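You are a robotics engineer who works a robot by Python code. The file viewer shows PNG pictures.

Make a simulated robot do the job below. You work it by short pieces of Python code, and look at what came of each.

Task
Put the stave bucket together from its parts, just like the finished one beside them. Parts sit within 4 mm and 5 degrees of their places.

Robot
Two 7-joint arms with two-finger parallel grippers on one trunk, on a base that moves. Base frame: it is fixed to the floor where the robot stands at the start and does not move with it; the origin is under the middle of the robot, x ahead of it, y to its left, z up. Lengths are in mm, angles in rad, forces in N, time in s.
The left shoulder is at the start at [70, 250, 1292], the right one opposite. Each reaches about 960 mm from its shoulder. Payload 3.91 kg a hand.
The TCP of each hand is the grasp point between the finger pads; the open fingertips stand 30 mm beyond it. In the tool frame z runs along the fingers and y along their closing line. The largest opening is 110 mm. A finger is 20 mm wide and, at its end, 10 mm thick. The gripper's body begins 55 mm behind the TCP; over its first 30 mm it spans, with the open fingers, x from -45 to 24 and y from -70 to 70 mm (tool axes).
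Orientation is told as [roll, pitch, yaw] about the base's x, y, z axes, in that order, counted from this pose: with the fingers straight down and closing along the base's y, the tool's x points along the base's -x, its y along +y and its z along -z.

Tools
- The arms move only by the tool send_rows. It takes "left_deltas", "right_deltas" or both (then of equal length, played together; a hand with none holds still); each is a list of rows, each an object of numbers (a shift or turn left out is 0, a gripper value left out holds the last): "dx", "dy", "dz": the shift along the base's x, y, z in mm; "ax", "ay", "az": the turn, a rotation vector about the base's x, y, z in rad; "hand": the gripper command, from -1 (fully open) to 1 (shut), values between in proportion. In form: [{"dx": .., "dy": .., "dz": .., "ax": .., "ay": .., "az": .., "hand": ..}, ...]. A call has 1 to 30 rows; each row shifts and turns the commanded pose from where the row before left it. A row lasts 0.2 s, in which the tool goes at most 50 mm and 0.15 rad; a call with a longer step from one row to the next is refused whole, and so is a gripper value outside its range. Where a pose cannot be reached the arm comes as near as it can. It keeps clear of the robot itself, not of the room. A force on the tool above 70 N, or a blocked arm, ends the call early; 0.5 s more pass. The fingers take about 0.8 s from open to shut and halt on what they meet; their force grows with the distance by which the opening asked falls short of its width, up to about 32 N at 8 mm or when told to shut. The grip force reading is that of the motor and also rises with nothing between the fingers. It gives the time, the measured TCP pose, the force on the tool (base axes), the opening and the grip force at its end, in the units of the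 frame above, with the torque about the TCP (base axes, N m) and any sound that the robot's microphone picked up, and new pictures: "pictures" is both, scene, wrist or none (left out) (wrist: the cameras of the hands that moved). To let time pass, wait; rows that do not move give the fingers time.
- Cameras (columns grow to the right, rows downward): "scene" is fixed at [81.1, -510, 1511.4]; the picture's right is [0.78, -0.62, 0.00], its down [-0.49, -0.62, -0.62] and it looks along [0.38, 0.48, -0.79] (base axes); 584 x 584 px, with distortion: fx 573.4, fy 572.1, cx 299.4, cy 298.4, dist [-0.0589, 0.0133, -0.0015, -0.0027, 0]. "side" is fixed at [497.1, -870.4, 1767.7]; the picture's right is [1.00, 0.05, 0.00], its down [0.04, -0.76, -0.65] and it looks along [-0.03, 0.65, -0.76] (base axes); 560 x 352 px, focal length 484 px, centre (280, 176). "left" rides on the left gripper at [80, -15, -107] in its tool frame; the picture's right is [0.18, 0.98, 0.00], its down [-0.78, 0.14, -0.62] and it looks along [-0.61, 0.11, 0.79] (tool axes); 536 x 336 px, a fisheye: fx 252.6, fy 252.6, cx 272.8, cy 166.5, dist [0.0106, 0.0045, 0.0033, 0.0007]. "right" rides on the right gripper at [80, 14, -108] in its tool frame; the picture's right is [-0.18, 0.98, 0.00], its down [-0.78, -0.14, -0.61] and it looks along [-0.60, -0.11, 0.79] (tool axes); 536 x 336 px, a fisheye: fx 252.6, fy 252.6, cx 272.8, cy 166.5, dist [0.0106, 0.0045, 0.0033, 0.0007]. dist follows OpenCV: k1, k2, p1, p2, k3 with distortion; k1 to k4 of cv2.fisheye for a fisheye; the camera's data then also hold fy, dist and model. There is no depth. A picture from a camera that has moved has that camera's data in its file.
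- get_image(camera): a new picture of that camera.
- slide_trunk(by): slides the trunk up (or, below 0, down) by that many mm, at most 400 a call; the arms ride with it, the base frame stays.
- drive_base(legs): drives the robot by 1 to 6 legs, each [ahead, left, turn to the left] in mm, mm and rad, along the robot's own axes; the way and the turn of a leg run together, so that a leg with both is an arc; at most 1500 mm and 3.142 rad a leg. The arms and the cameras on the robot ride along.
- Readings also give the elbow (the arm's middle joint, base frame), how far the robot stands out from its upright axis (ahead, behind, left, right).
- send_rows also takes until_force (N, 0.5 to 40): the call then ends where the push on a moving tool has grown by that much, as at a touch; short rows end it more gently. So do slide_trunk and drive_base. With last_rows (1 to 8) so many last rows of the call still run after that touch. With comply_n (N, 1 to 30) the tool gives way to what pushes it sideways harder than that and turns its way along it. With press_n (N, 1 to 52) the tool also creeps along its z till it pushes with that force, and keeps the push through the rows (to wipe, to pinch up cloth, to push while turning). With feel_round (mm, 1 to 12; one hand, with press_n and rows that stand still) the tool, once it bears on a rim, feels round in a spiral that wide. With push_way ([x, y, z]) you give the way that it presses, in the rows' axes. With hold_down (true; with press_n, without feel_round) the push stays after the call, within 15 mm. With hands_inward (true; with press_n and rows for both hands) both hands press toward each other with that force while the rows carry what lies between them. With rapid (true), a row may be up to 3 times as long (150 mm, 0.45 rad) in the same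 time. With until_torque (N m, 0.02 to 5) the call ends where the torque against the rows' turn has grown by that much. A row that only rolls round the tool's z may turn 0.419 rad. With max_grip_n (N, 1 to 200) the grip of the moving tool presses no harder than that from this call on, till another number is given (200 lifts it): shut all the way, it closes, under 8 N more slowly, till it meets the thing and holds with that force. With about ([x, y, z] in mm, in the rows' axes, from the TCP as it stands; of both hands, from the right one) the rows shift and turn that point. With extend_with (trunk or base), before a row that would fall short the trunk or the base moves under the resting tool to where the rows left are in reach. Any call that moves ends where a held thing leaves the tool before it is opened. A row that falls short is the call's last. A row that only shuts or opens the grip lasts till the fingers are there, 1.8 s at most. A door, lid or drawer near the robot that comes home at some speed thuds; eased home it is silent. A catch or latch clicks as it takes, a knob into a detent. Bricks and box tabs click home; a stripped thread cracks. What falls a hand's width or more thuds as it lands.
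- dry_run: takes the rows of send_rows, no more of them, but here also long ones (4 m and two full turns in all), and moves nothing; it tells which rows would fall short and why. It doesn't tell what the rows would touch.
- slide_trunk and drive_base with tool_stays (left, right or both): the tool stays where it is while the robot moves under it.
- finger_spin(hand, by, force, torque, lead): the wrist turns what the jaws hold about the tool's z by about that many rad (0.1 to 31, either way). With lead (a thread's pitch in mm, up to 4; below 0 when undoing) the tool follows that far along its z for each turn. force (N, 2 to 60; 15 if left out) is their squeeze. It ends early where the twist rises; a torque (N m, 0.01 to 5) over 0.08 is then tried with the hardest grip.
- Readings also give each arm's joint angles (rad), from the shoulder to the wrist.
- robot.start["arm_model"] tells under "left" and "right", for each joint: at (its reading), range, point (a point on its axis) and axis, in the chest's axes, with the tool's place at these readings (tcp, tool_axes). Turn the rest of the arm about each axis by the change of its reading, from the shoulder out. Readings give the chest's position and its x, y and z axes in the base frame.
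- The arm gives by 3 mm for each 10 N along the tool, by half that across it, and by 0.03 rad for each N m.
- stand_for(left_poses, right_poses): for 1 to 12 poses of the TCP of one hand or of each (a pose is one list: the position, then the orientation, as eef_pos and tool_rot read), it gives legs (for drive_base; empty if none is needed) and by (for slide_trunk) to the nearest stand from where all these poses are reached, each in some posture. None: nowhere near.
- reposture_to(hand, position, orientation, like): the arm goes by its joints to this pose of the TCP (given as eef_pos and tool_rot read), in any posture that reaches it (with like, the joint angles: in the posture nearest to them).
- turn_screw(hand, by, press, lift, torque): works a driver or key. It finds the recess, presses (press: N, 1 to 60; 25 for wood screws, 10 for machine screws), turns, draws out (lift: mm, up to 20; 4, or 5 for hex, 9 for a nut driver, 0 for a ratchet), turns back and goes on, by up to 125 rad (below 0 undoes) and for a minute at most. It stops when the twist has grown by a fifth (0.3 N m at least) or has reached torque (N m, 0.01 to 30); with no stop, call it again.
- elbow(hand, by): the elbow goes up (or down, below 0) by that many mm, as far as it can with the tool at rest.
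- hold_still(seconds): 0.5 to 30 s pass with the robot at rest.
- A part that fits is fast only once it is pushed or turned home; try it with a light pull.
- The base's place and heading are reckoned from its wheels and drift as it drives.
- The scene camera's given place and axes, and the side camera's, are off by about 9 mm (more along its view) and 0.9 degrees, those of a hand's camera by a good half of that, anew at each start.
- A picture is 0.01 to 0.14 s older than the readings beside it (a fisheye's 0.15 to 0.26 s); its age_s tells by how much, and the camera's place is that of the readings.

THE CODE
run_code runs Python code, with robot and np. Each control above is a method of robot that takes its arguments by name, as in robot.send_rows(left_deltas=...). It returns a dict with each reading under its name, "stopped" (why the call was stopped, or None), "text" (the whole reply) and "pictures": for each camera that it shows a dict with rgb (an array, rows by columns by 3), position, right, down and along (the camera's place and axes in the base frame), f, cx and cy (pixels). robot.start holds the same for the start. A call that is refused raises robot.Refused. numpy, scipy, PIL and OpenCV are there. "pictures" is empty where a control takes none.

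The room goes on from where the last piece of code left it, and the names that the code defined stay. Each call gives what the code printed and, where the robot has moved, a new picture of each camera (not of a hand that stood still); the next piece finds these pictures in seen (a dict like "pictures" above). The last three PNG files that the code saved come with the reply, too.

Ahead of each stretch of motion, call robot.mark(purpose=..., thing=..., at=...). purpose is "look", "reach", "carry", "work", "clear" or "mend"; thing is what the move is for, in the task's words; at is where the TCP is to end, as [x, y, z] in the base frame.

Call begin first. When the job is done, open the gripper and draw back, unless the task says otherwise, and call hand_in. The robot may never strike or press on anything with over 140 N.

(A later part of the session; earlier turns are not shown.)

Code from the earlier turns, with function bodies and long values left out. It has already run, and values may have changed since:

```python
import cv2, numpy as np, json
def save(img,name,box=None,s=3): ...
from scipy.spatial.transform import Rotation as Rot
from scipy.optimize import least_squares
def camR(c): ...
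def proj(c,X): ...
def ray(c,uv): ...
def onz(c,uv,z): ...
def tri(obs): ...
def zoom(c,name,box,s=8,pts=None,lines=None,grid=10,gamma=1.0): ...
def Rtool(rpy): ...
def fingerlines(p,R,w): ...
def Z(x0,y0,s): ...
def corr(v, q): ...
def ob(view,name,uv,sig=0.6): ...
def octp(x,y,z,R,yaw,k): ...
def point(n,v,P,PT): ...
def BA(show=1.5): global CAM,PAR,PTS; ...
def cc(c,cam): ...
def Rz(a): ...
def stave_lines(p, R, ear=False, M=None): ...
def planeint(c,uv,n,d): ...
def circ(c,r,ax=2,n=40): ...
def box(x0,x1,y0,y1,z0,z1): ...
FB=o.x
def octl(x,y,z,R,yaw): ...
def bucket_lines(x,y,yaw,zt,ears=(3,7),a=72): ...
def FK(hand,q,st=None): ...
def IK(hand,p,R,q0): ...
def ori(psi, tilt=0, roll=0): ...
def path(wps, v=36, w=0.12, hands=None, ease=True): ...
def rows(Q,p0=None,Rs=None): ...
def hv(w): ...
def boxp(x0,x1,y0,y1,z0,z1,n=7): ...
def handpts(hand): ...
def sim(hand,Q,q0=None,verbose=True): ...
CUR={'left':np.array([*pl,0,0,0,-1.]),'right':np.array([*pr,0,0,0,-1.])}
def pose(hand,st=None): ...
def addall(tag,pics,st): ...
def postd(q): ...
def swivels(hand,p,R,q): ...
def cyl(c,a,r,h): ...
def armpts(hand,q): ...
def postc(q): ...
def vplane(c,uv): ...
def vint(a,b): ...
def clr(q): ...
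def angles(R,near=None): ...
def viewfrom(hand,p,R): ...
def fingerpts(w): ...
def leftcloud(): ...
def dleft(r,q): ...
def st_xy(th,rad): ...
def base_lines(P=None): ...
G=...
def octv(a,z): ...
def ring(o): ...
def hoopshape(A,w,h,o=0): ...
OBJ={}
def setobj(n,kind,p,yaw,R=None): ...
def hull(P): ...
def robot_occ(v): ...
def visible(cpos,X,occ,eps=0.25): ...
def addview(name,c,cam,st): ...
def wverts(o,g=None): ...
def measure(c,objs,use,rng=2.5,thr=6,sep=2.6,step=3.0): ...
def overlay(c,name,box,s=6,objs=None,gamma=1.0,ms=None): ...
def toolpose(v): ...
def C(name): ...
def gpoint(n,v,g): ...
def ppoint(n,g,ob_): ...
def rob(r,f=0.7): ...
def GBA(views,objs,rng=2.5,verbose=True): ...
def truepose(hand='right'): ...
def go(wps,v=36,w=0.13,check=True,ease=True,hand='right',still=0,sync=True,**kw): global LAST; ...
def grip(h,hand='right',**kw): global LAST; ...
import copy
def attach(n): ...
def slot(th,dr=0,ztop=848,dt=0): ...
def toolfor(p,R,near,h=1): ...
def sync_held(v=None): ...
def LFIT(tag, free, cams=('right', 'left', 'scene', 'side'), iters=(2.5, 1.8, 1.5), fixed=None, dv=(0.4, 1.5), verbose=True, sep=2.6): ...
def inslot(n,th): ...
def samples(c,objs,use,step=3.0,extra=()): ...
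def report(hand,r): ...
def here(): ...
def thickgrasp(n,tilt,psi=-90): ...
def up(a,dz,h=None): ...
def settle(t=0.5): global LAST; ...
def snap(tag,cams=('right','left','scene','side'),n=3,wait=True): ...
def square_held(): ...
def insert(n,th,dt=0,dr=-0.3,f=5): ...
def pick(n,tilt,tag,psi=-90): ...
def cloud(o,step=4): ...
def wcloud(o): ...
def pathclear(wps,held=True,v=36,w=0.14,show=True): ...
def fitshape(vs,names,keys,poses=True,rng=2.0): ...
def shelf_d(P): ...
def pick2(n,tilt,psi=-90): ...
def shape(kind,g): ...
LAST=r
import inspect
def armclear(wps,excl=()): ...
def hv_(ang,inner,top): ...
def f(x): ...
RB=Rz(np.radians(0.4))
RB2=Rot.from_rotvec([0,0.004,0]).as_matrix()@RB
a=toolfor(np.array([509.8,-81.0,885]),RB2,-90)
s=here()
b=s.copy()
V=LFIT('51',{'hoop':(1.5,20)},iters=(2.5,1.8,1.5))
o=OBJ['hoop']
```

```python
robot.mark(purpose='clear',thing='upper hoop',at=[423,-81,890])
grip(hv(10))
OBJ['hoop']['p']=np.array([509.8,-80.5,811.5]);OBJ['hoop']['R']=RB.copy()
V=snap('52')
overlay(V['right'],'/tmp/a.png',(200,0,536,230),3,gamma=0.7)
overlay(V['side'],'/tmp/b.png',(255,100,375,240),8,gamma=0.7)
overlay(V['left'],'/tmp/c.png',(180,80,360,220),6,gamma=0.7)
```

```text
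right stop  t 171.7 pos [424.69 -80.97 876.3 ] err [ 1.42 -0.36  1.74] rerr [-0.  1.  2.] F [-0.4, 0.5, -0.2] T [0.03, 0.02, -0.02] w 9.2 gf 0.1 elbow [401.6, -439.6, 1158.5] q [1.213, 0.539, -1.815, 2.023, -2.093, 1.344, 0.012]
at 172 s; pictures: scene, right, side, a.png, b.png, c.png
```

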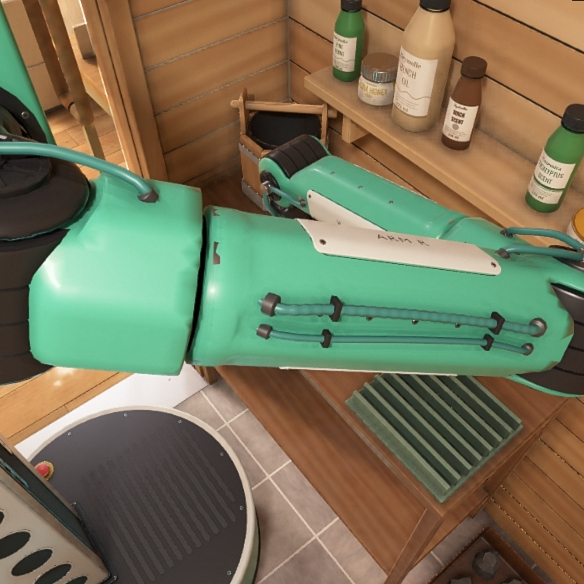

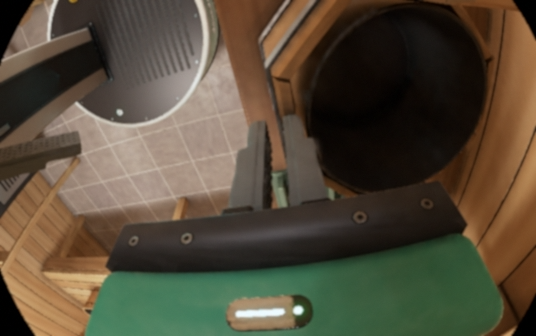

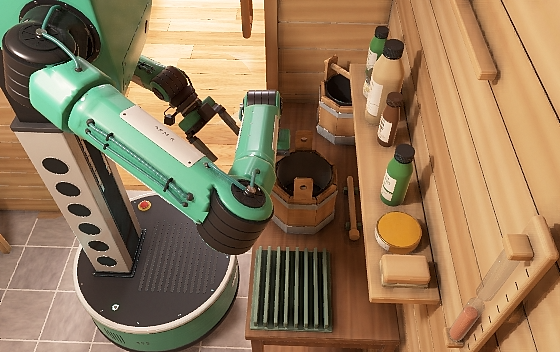

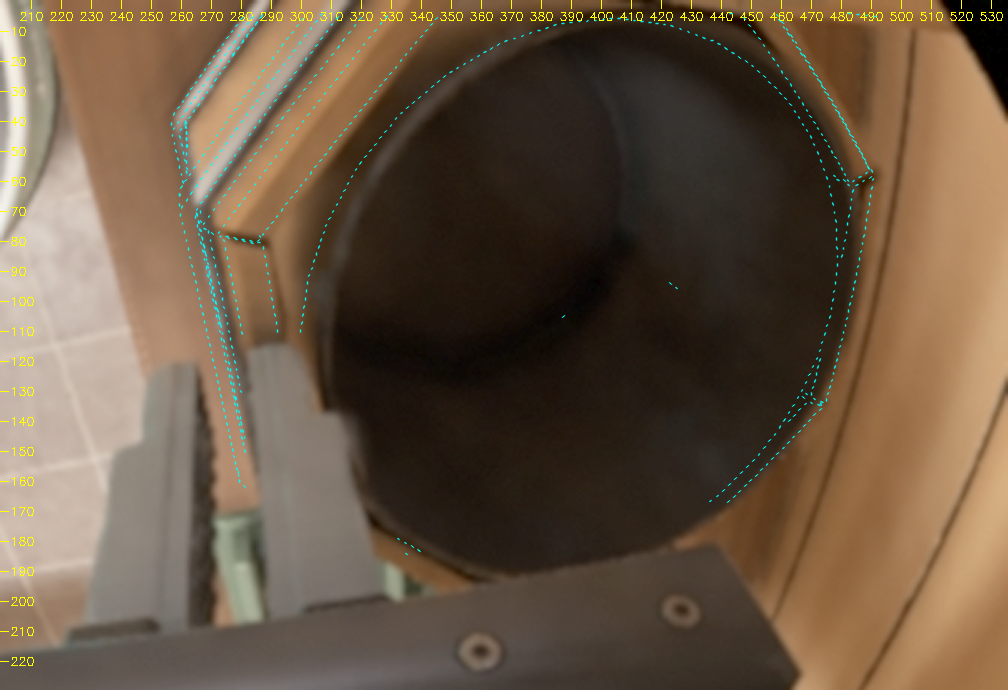

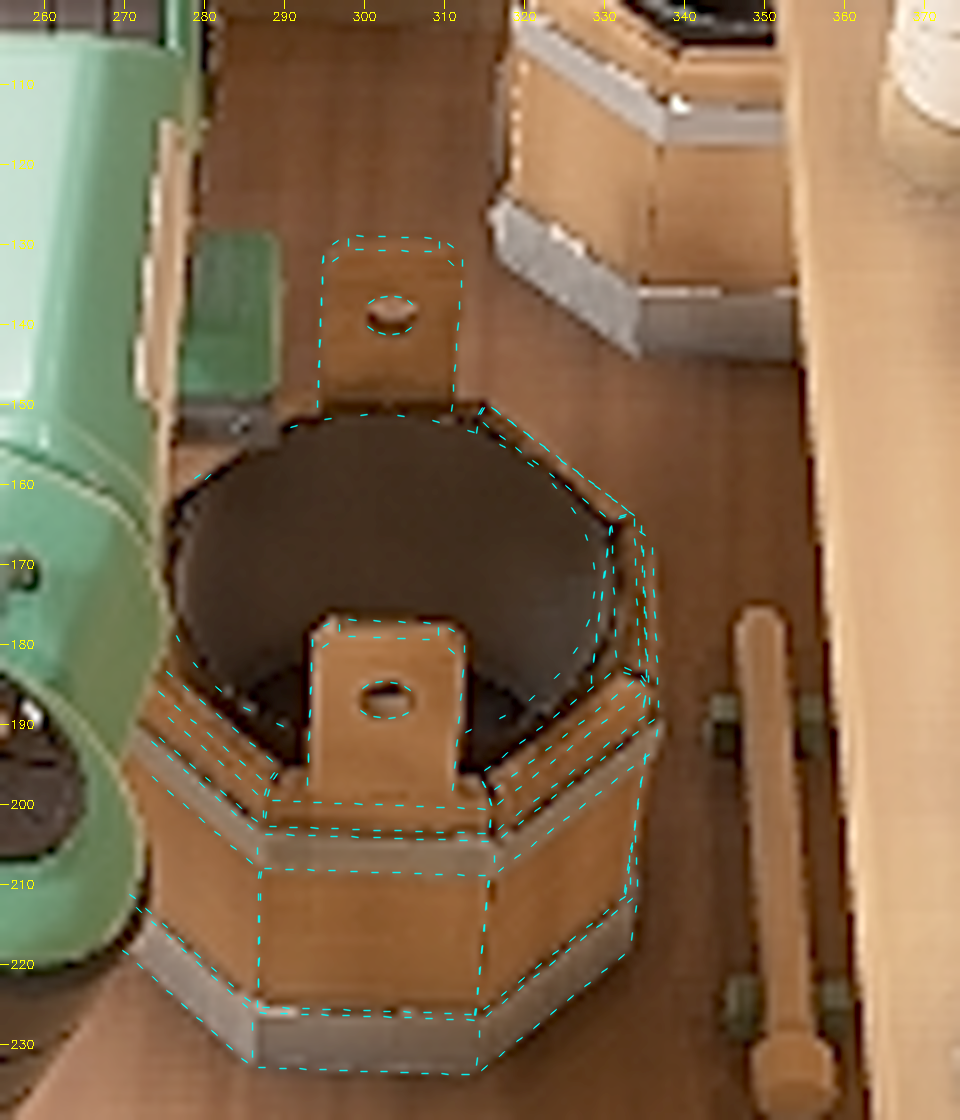

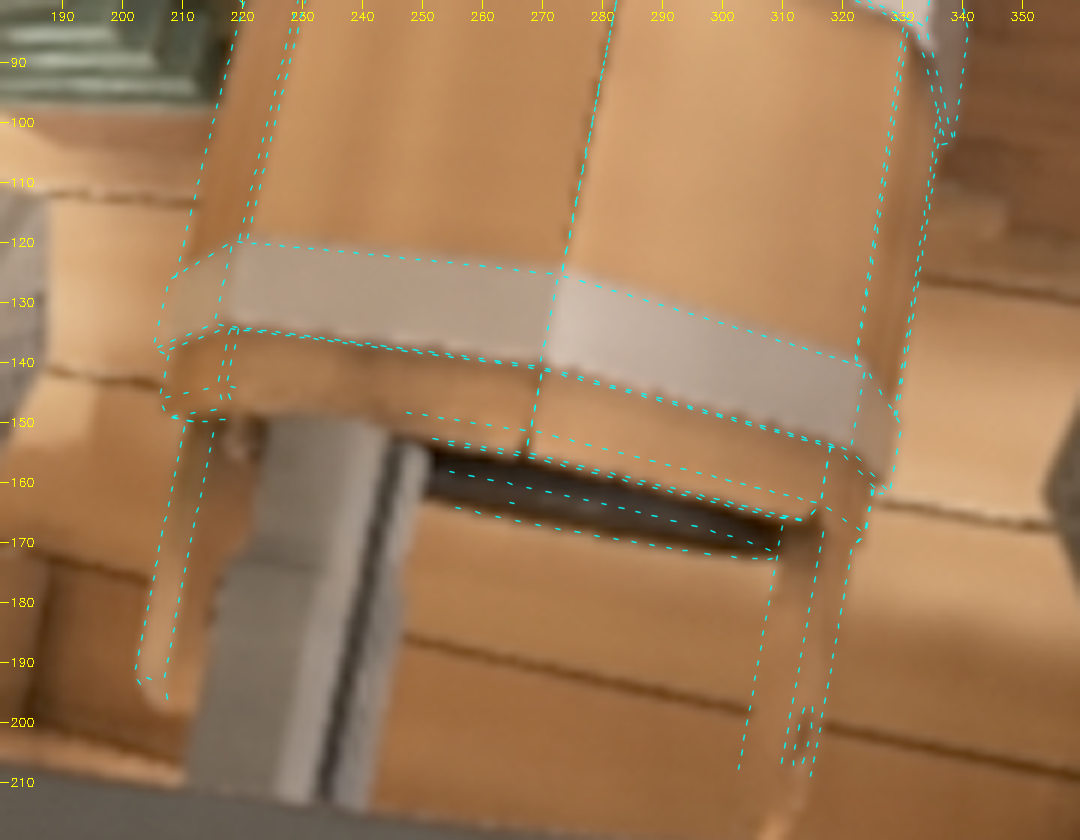

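```python
OBJ['liner']['p']=np.array([513,-80,735.]);OBJ['liner']['R']=Rot.from_rotvec([0,0.015,0]).as_matrix()
V=LFIT('52',{'liner':(3,3,2,20,20,0.1),'hoop':(1.5,15)},iters=(3,2.2,1.8,1.5))
o=OBJ['liner'];print('liner',o['p'],'rim',o['p']+o['R']@[0,0,G['lH']],Rot.from_matrix(o['R']).as_rotvec()*1000)
o=OBJ['hoop'];print('hoop',o['p'],Rot.from_matrix(o['R']).as_rotvec()*1000)
overlay(V['right'],'/tmp/a.png',(230,0,536,230),4,gamma=0.55)
zoom(V['right'],'/tmp/b.png',(230,0,536,230),4,gamma=0.5)
zoom(C('right51'),'/tmp/c.png',(230,0,536,230),4,gamma=0.5)
```

```text
{'ri:base': (21, 0.09), 'ri:hoop': (52, 0.41), 'ri:liner': (101, 0.3), 'le:base': (62, 0.17), 'le:hoop': (104, 0.19), 'le:liner': (22, 0.13), 'si:base': (25, 0.13), 'si:hoop': (17, 0.26), 'si:liner': (15, 0.2)}
liner moved [  1.4  -1.3   1.3   0.9 -24.5   0. ] sd [0.5 0.7 0.3 5.8 3.7 0.1]
hoop moved [ 0.1  0.5 -0.7  1.3  6.4  1.4] sd [0.4 0.4 0.6 4.5 7.6 5.4]
views {'right52': [-0.4, 0.2, 0.4, 0.6, 1.6, 0.4], 'left52': [-0.2, 0.2, 0.1, 1.4, 0.9, 0.1], 'scene52': [0.0, 0.0, 0.0, 0.0, 0.0, 0.0], 'side52': [-0.0, -0.0, 0.0, -0.0, 0.4, 0.1]}
liner [514.36 -81.33 736.34] rim [513.27 -81.43 850.84] [ 0.88 -9.47  0.01]
hoop [509.89 -79.97 810.8 ] [1.31 6.44 8.35]
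at 172 s; pictures: a.png, b.png, c.png
```

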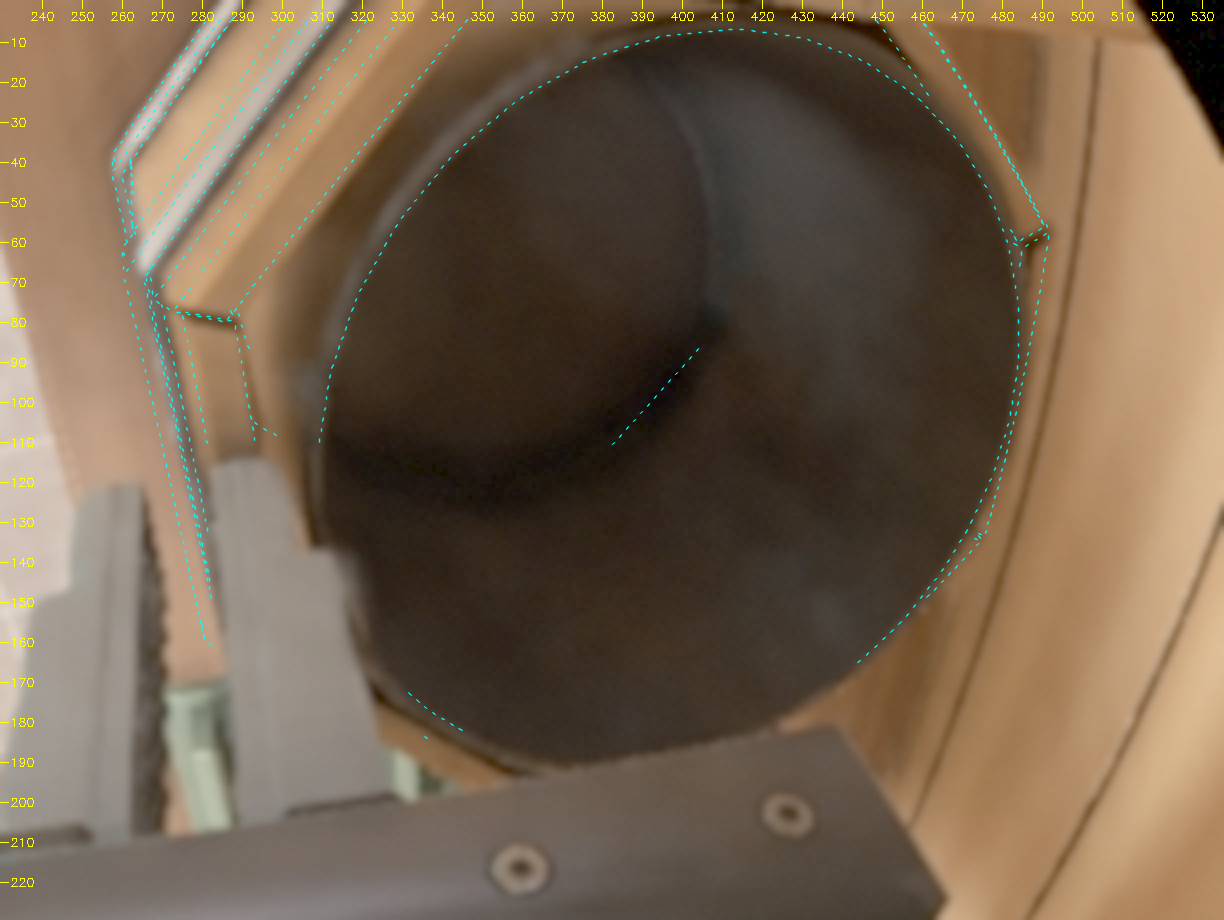

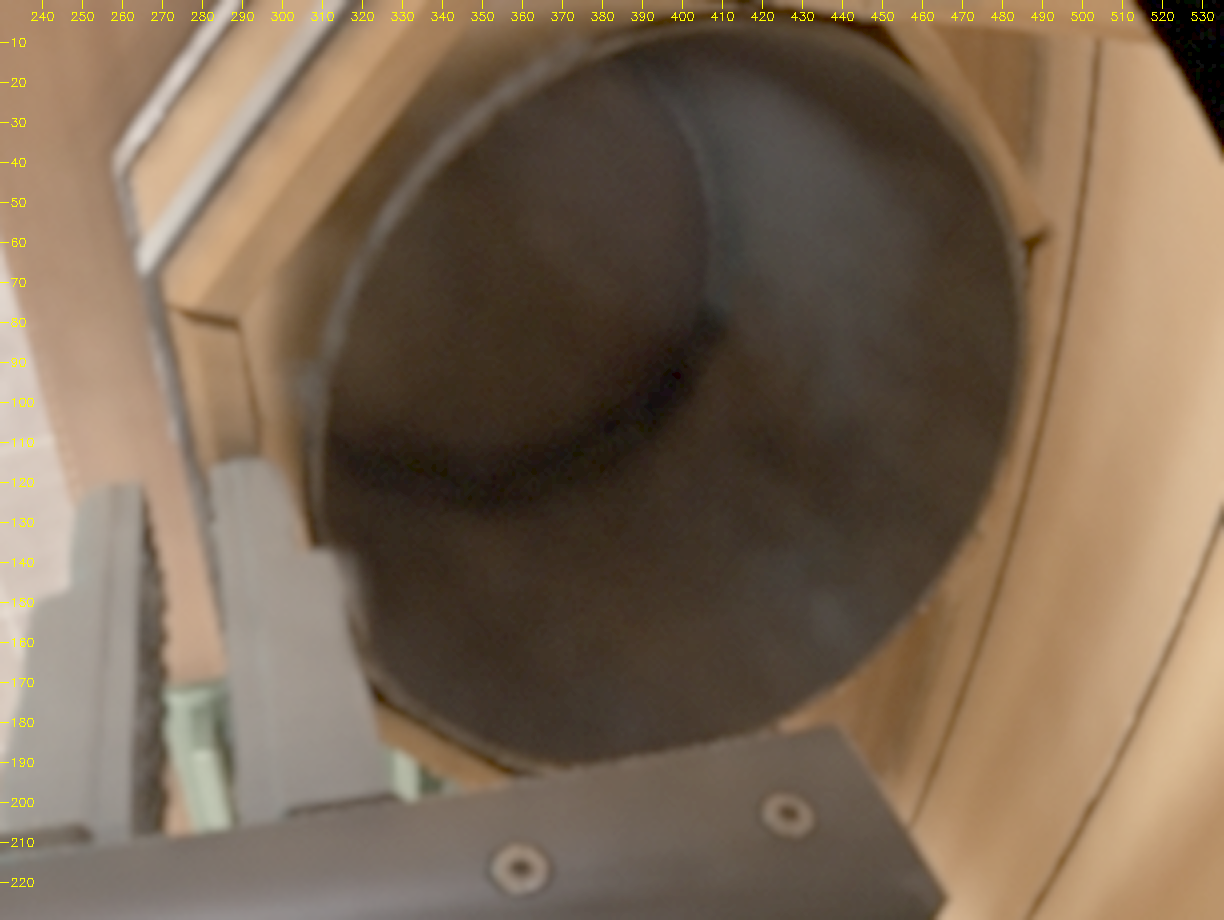

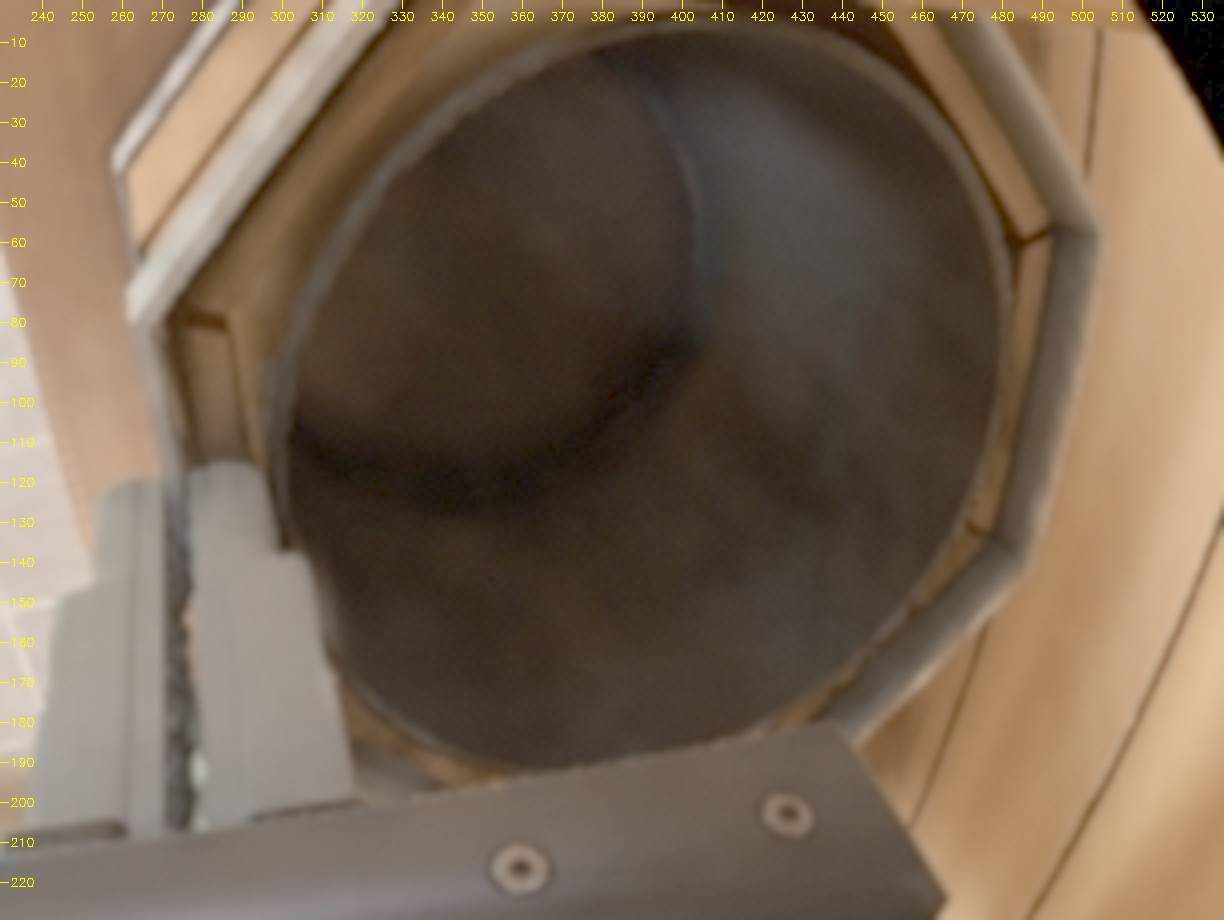

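```python
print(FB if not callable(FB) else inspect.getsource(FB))
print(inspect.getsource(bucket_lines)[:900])
zoom(C('left42'),'/tmp/a.png',(395,100,525,260),7,gamma=0.6)
zoom(C('scene46'),'/tmp/b.png',(222,80,342,190),9,gamma=0.7)
zoom(C('side41'),'/tmp/c.png',(305,45,365,150),10,gamma=0.7)
```

```text
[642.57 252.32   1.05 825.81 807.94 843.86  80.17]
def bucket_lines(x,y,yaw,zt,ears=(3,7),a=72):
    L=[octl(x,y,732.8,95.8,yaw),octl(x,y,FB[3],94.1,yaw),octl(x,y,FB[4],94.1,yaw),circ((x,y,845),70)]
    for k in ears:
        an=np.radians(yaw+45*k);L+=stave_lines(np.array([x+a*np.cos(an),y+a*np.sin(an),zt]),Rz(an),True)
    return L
at 172 s; pictures: a.png, b.png, c.png
```

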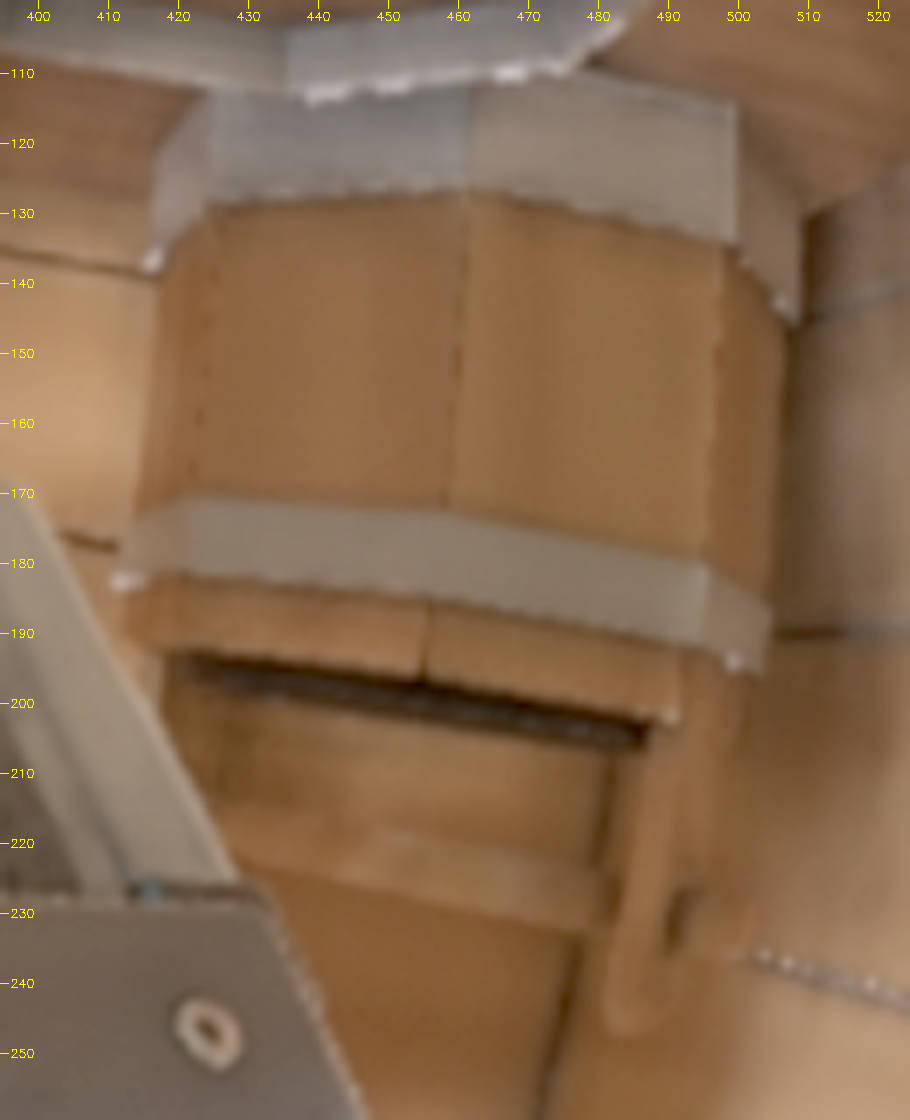

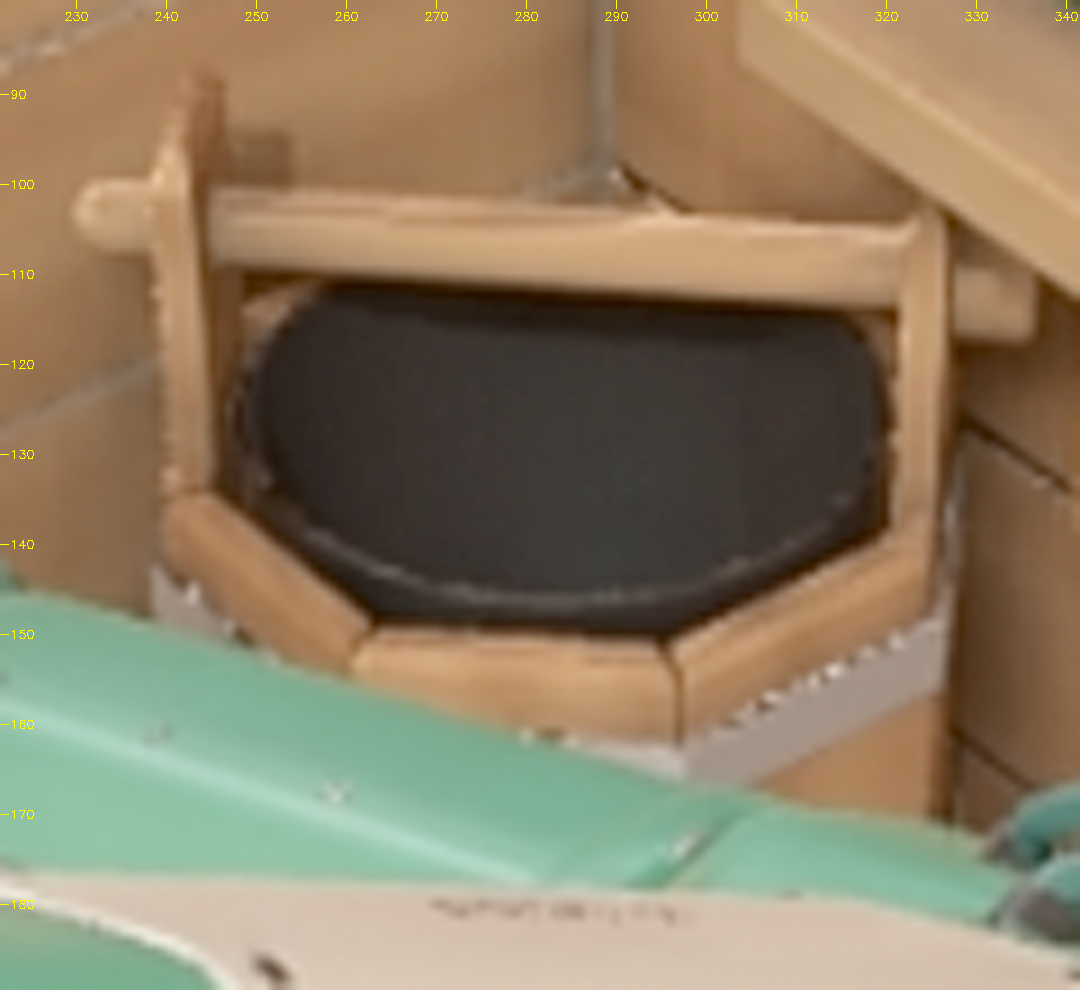

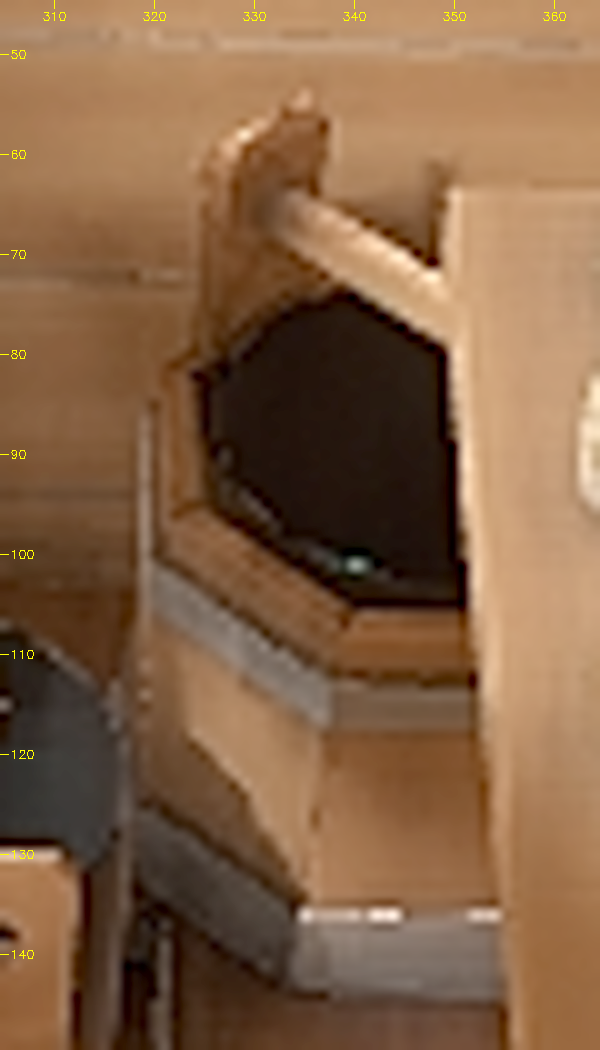

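```python
MINE=OBJ
fc=np.array([642.3,252.3]);fy=1.05
FO={'base':dict(kind='base',p=np.array([*fc,702.1]),R=Rz(np.radians(fy))),'hoop':dict(kind='hoop',p=np.array([*fc,810.]),R=Rz(np.radians(fy))),'liner':dict(kind='liner',p=np.array([*fc,735.5]),R=np.eye(3))}
for k in range(8):
    an=np.radians(fy+45*k);FO['S%d'%k]=dict(kind='ear' if k in(3,7) else 'stave',p=np.array([fc[0]+73.1*np.cos(an),fc[1]+73.1*np.sin(an),844.8]),R=Rz(an))
def groupfit(FO,views,iters=(2.5,1.8,1.5)):
    # common shift+yaw, and own heights of hoop / liner / staves
    x=np.zeros(7);F0=copy.deepcopy(FO);SH={k:shape(k,G)[0] for k in {o['kind'] for o in FO.values()}}
    def un(x):
        out={};Rr=Rz(x[3]/1000);c0=F0['base']['p']
        for n,o in F0.items():
            dz={'base':0,'hoop':x[4],'liner':x[5]}.get(n,x[6])
            out[n]=dict(kind=o['kind'],p=c0+Rr@(o['p']-c0)+x[:3]+[0,0,dz],R=Rr@o['R'])
        return out
    for rng in iters:
        ob_=un(x);MS=[]
        for vn in views:
            c=C(vn);d={}
            for m in measure(c,ob_,list(ob_),rng=rng,thr=4,sep=2.2,step=2): d.setdefault(m[0],[]).append(m)
            MS+=[(c,n,[np.array([m[k] for m in l]) for k in range(1,7)]) for n,l in d.items()]
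        def res(x):
            ob_=un(x);r=[]
            for c,n,(i,j,s,m,nr,wt) in MS:
                W=SH[ob_[n]['kind']]@ob_[n]['R'].T+ob_[n]['p'];r.append(rob(((proj(c,W[i]+(W[j]-W[i])*s[:,None])-m)*nr).sum(1),0.6)*np.sqrt(wt))
            return np.concatenate(r+[x/[3,3,1,30,5,5,5]])
        x=least_squares(res,x).x
    print(x.round(1));return un(x)
FO=groupfit(FO,['left42','scene46','side41'])
for n in ('base','hoop','liner','S3','S7'): print(n,FO[n]['p'].round(1))
overlay(C('left42'),'/tmp/a.png',(395,100,525,260),7,objs=FO,gamma=0.6)
overlay(C('scene46'),'/tmp/b.png',(222,80,342,190),9,objs=FO,gamma=0.7)
```

```text
[-1.5 -0.7  1.8 -9.  -0.6 -1.4  0. ]
base [640.8 251.6 703.9]
hoop [640.8 251.6 811.2]
liner [640.8 251.6 735.8]
S3 [588.6 302.9 846.6]
S7 [693.  200.4 846.6]
at 172 s; pictures: a.png, b.png
```

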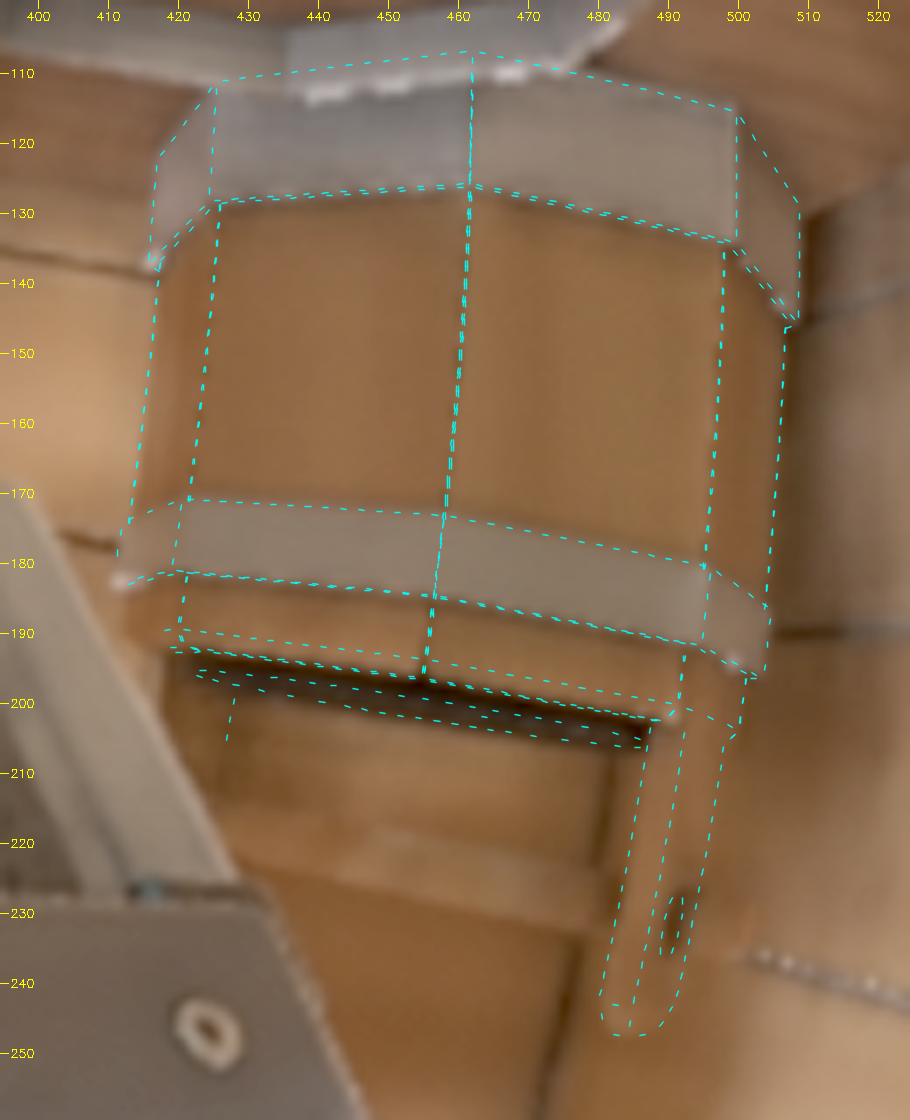

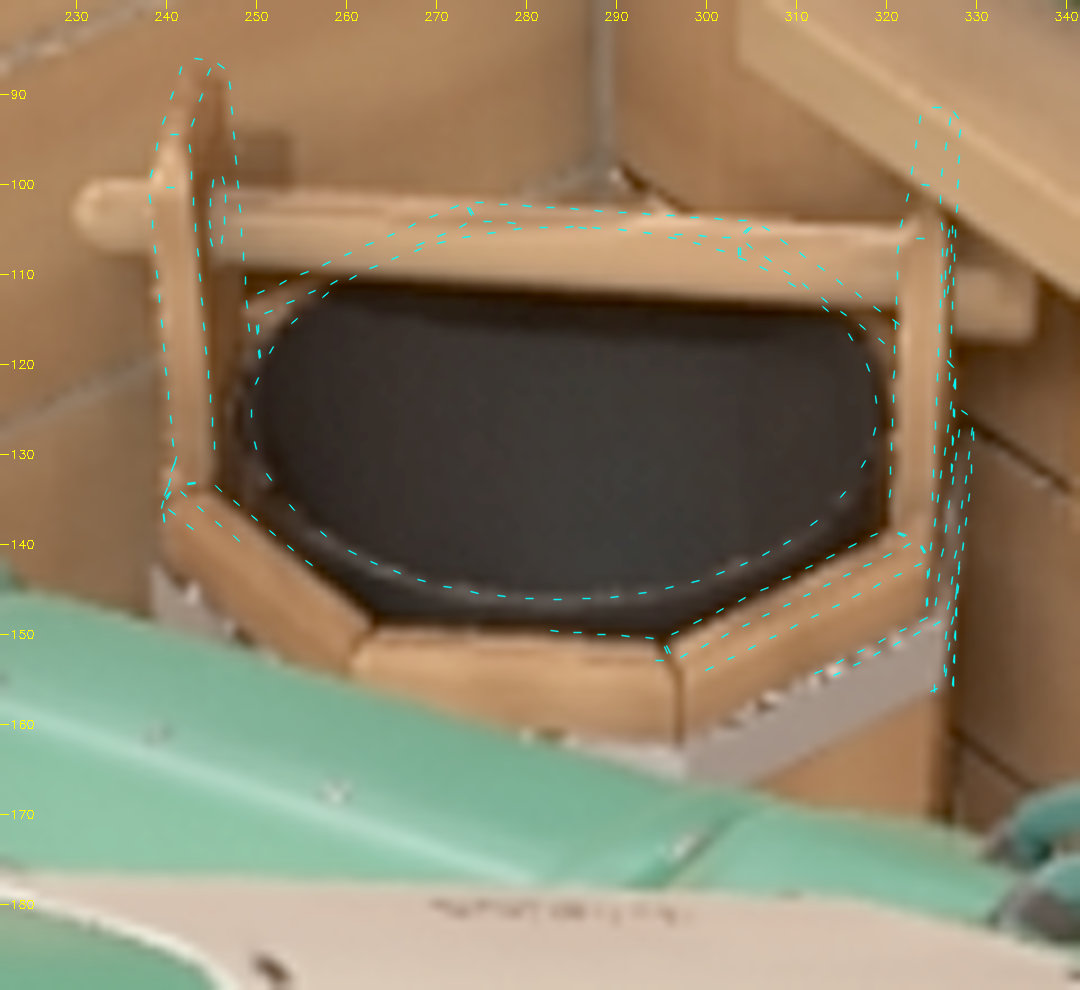

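```python
robot.mark(purpose='mend',thing='liner',at=[425,-80,867])
s=here()
go([[s[0],s[1],887,-89.6,0.3,-2.5,hv(10)],[425,-80.4,889,-89.6,0,0,hv(56)]],v=12,still=1,ease=False)
V=snap('53')
V=LFIT('53',{'liner':(3,3,2,10,10,0.1)},iters=(3,2.2,1.8,1.5))
o=OBJ['liner'];print('liner',o['p'],'rim',o['p']+o['R']@[0,0,G['lH']],Rot.from_matrix(o['R']).as_rotvec()*1000)
overlay(V['right'],'/tmp/a.png',(230,0,536,230),4,gamma=0.55)
```

```text
n 3 err 0.0000 shelf hand 144 wrist 165 post 423 elbow [ 401. -440. 1167.] q [ 1.23  0.54 -1.79  2.02 -2.01  1.35 -0.02] j7 -0.02 0.01
right stop  t 173.2 pos [424.5  -80.44 887.83] err [-0.5  -0.04 -1.17] rerr [2. 2. 0.] F [0.1, -0.2, -0.4] T [0.01, 0.01, -0.01] w 56.4 gf 0.0 elbow [399.8, -442.2, 1163.2] q [1.229, 0.543, -1.789, 2.021, -2.014, 1.354, -0.021]
{'ri:base': (8, 1.1), 'ri:liner': (99, 0.45), 'le:base': (60, 0.17), 'le:liner': (28, 0.16), 'si:base': (24, 0.11), 'si:liner': (12, 0.44)}
liner moved [-0.3 -0.3 -0.3  1.2 -4.1 -0. ] sd [0.5 0.7 0.3 5.9 4.  0.1]
views {'right53': [-0.5, 0.2, -0.0, 0.6, 1.0, 0.2], 'left53': [-0.3, 0.3, 0.1, 1.4, 1.1, 0.0], 'scene53': [0.0, 0.0, 0.0, 0.0, 0.0, 0.0], 'side53': [-0.0, -0.0, 0.0, 0.1, 0.5, 0.1]}
liner [514.02 -81.59 736.08] rim [512.47 -81.83 850.56] [  2.09 -13.59   0.  ]
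at 174 s; pictures: scene, right, side, a.png
```

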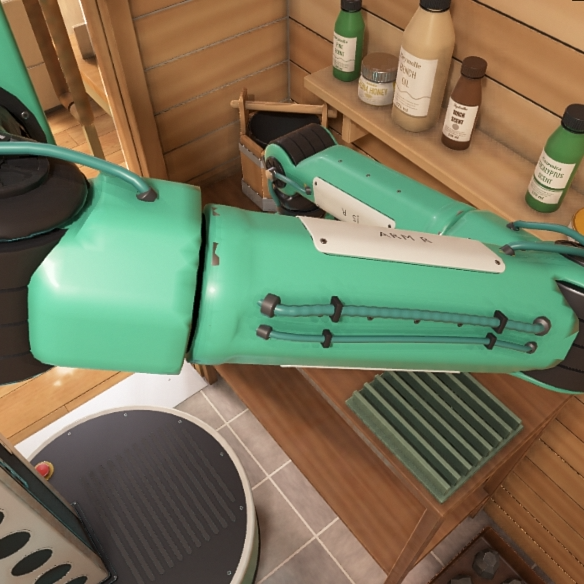

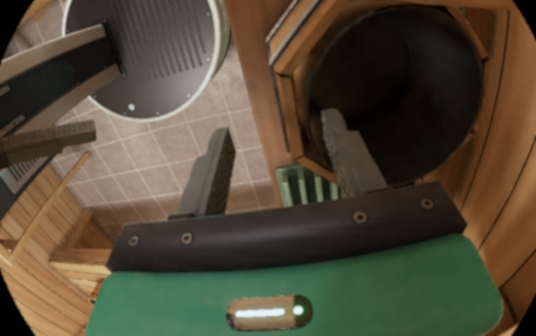

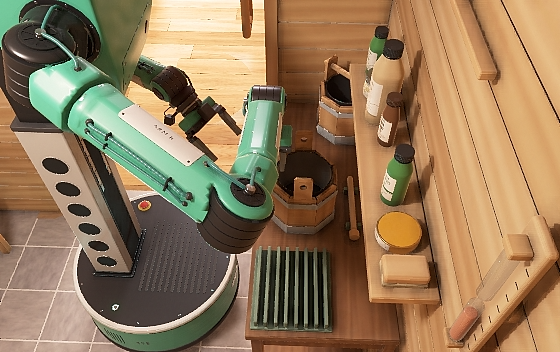

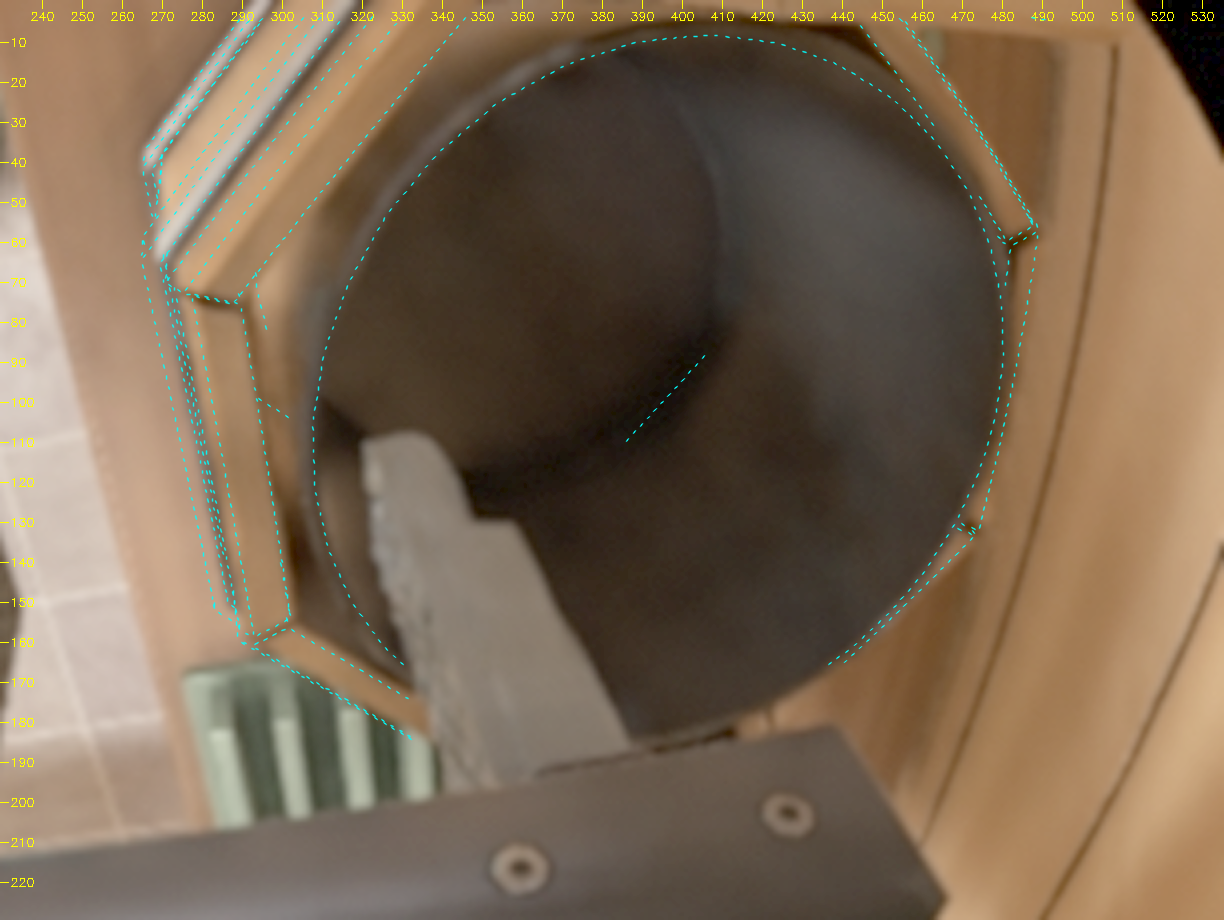

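```python
s=here()
go([[424.5,-79.6,868,-89.6,0,0,hv(56)]],v=12,until_force=5)
p,R=truepose();tip=p+R@[0,0,20];print(tip)
wt=2*(443.1-tip[0]);print('width',wt)
ws=[wt+10.5,wt+7,wt+3.5,wt]
r=robot.send_rows(right_deltas=[dict(hand=float(hv(w))) for w in ws]);LAST=r;CUR['right'][6]=hv(wt);report('right',r)
V=snap('54')
OBJ['liner']['p']=OBJ['liner']['p']+[-3.4,0,0]
V=LFIT('54',{'liner':(3,3,2,10,10,0.1)},iters=(3,2.2,1.8,1.5))
o=OBJ['liner'];print('liner',o['p'],'rim',o['p']+o['R']@[0,0,G['lH']],Rot.from_matrix(o['R']).as_rotvec()*1000)
overlay(V['right'],'/tmp/a.png',(230,0,536,230),4,gamma=0.55)
overlay(V['left'],'/tmp/c.png',(180,80,360,220),6,gamma=0.7)
```

```text
n 3 err 0.0000 shelf hand 144 wrist 161 post 423 elbow [ 399. -436. 1155.] q [ 1.2   0.53 -1.81  1.99 -2.05  1.33 -0.03] j7 -0.03 -0.02
right stop  t 175.0 pos [424.24 -78.38 868.34] err [-0.26  1.22  0.34] rerr [-4. -3.  0.] F [0.1, 0.5, 0.1] T [-0.02, -0.01, 0.01] w 56.4 gf 0.1 elbow [400.3, -432.4, 1153.7] q [1.201, 0.532, -1.808, 1.99, -2.053, 1.335, -0.021]
[424.31 -78.45 848.34]
width 37.581360907476096
right stop  t 176.1 pos [425.02 -79.04 868.3 ] err [0.52 0.56 0.3 ] rerr [-2. -2. -2.] F [-0.6, 0.2, -0.3] T [0.0, 0.02, 0.0] w 37.6 gf 0.2 elbow [400.3, -432.4, 1153.7] q [1.201, 0.531, -1.806, 1.986, -2.049, 1.335, -0.024]
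{'ri:base': (6, 0.42), 'ri:liner': (119, 0.32), 'le:base': (63, 0.18), 'le:liner': (27, 0.37), 'si:base': (23, 0.09), 'si:liner': (10, 0.33)}
liner moved [-2.6  1.   0.6  2.3  8.8  0. ] sd [0.5 0.6 0.3 5.1 3.9 0.1]
views {'right54': [0.3, 0.3, 0.7, 1.6, 0.7, -0.1], 'left54': [-0.2, 0.3, 0.1, 1.5, 1.1, -0.1], 'scene54': [0.0, 0.0, 0.0, 0.0, 0.0, 0.0], 'side54': [-0.0, -0.0, -0.0, 0.0, 0.3, 0.1]}
liner [507.98 -80.6  736.7 ] rim [507.43 -81.1  851.2 ] [ 4.36 -4.78 -0.02]
at 177 s; pictures: scene, right, side, a.png, c.png
```

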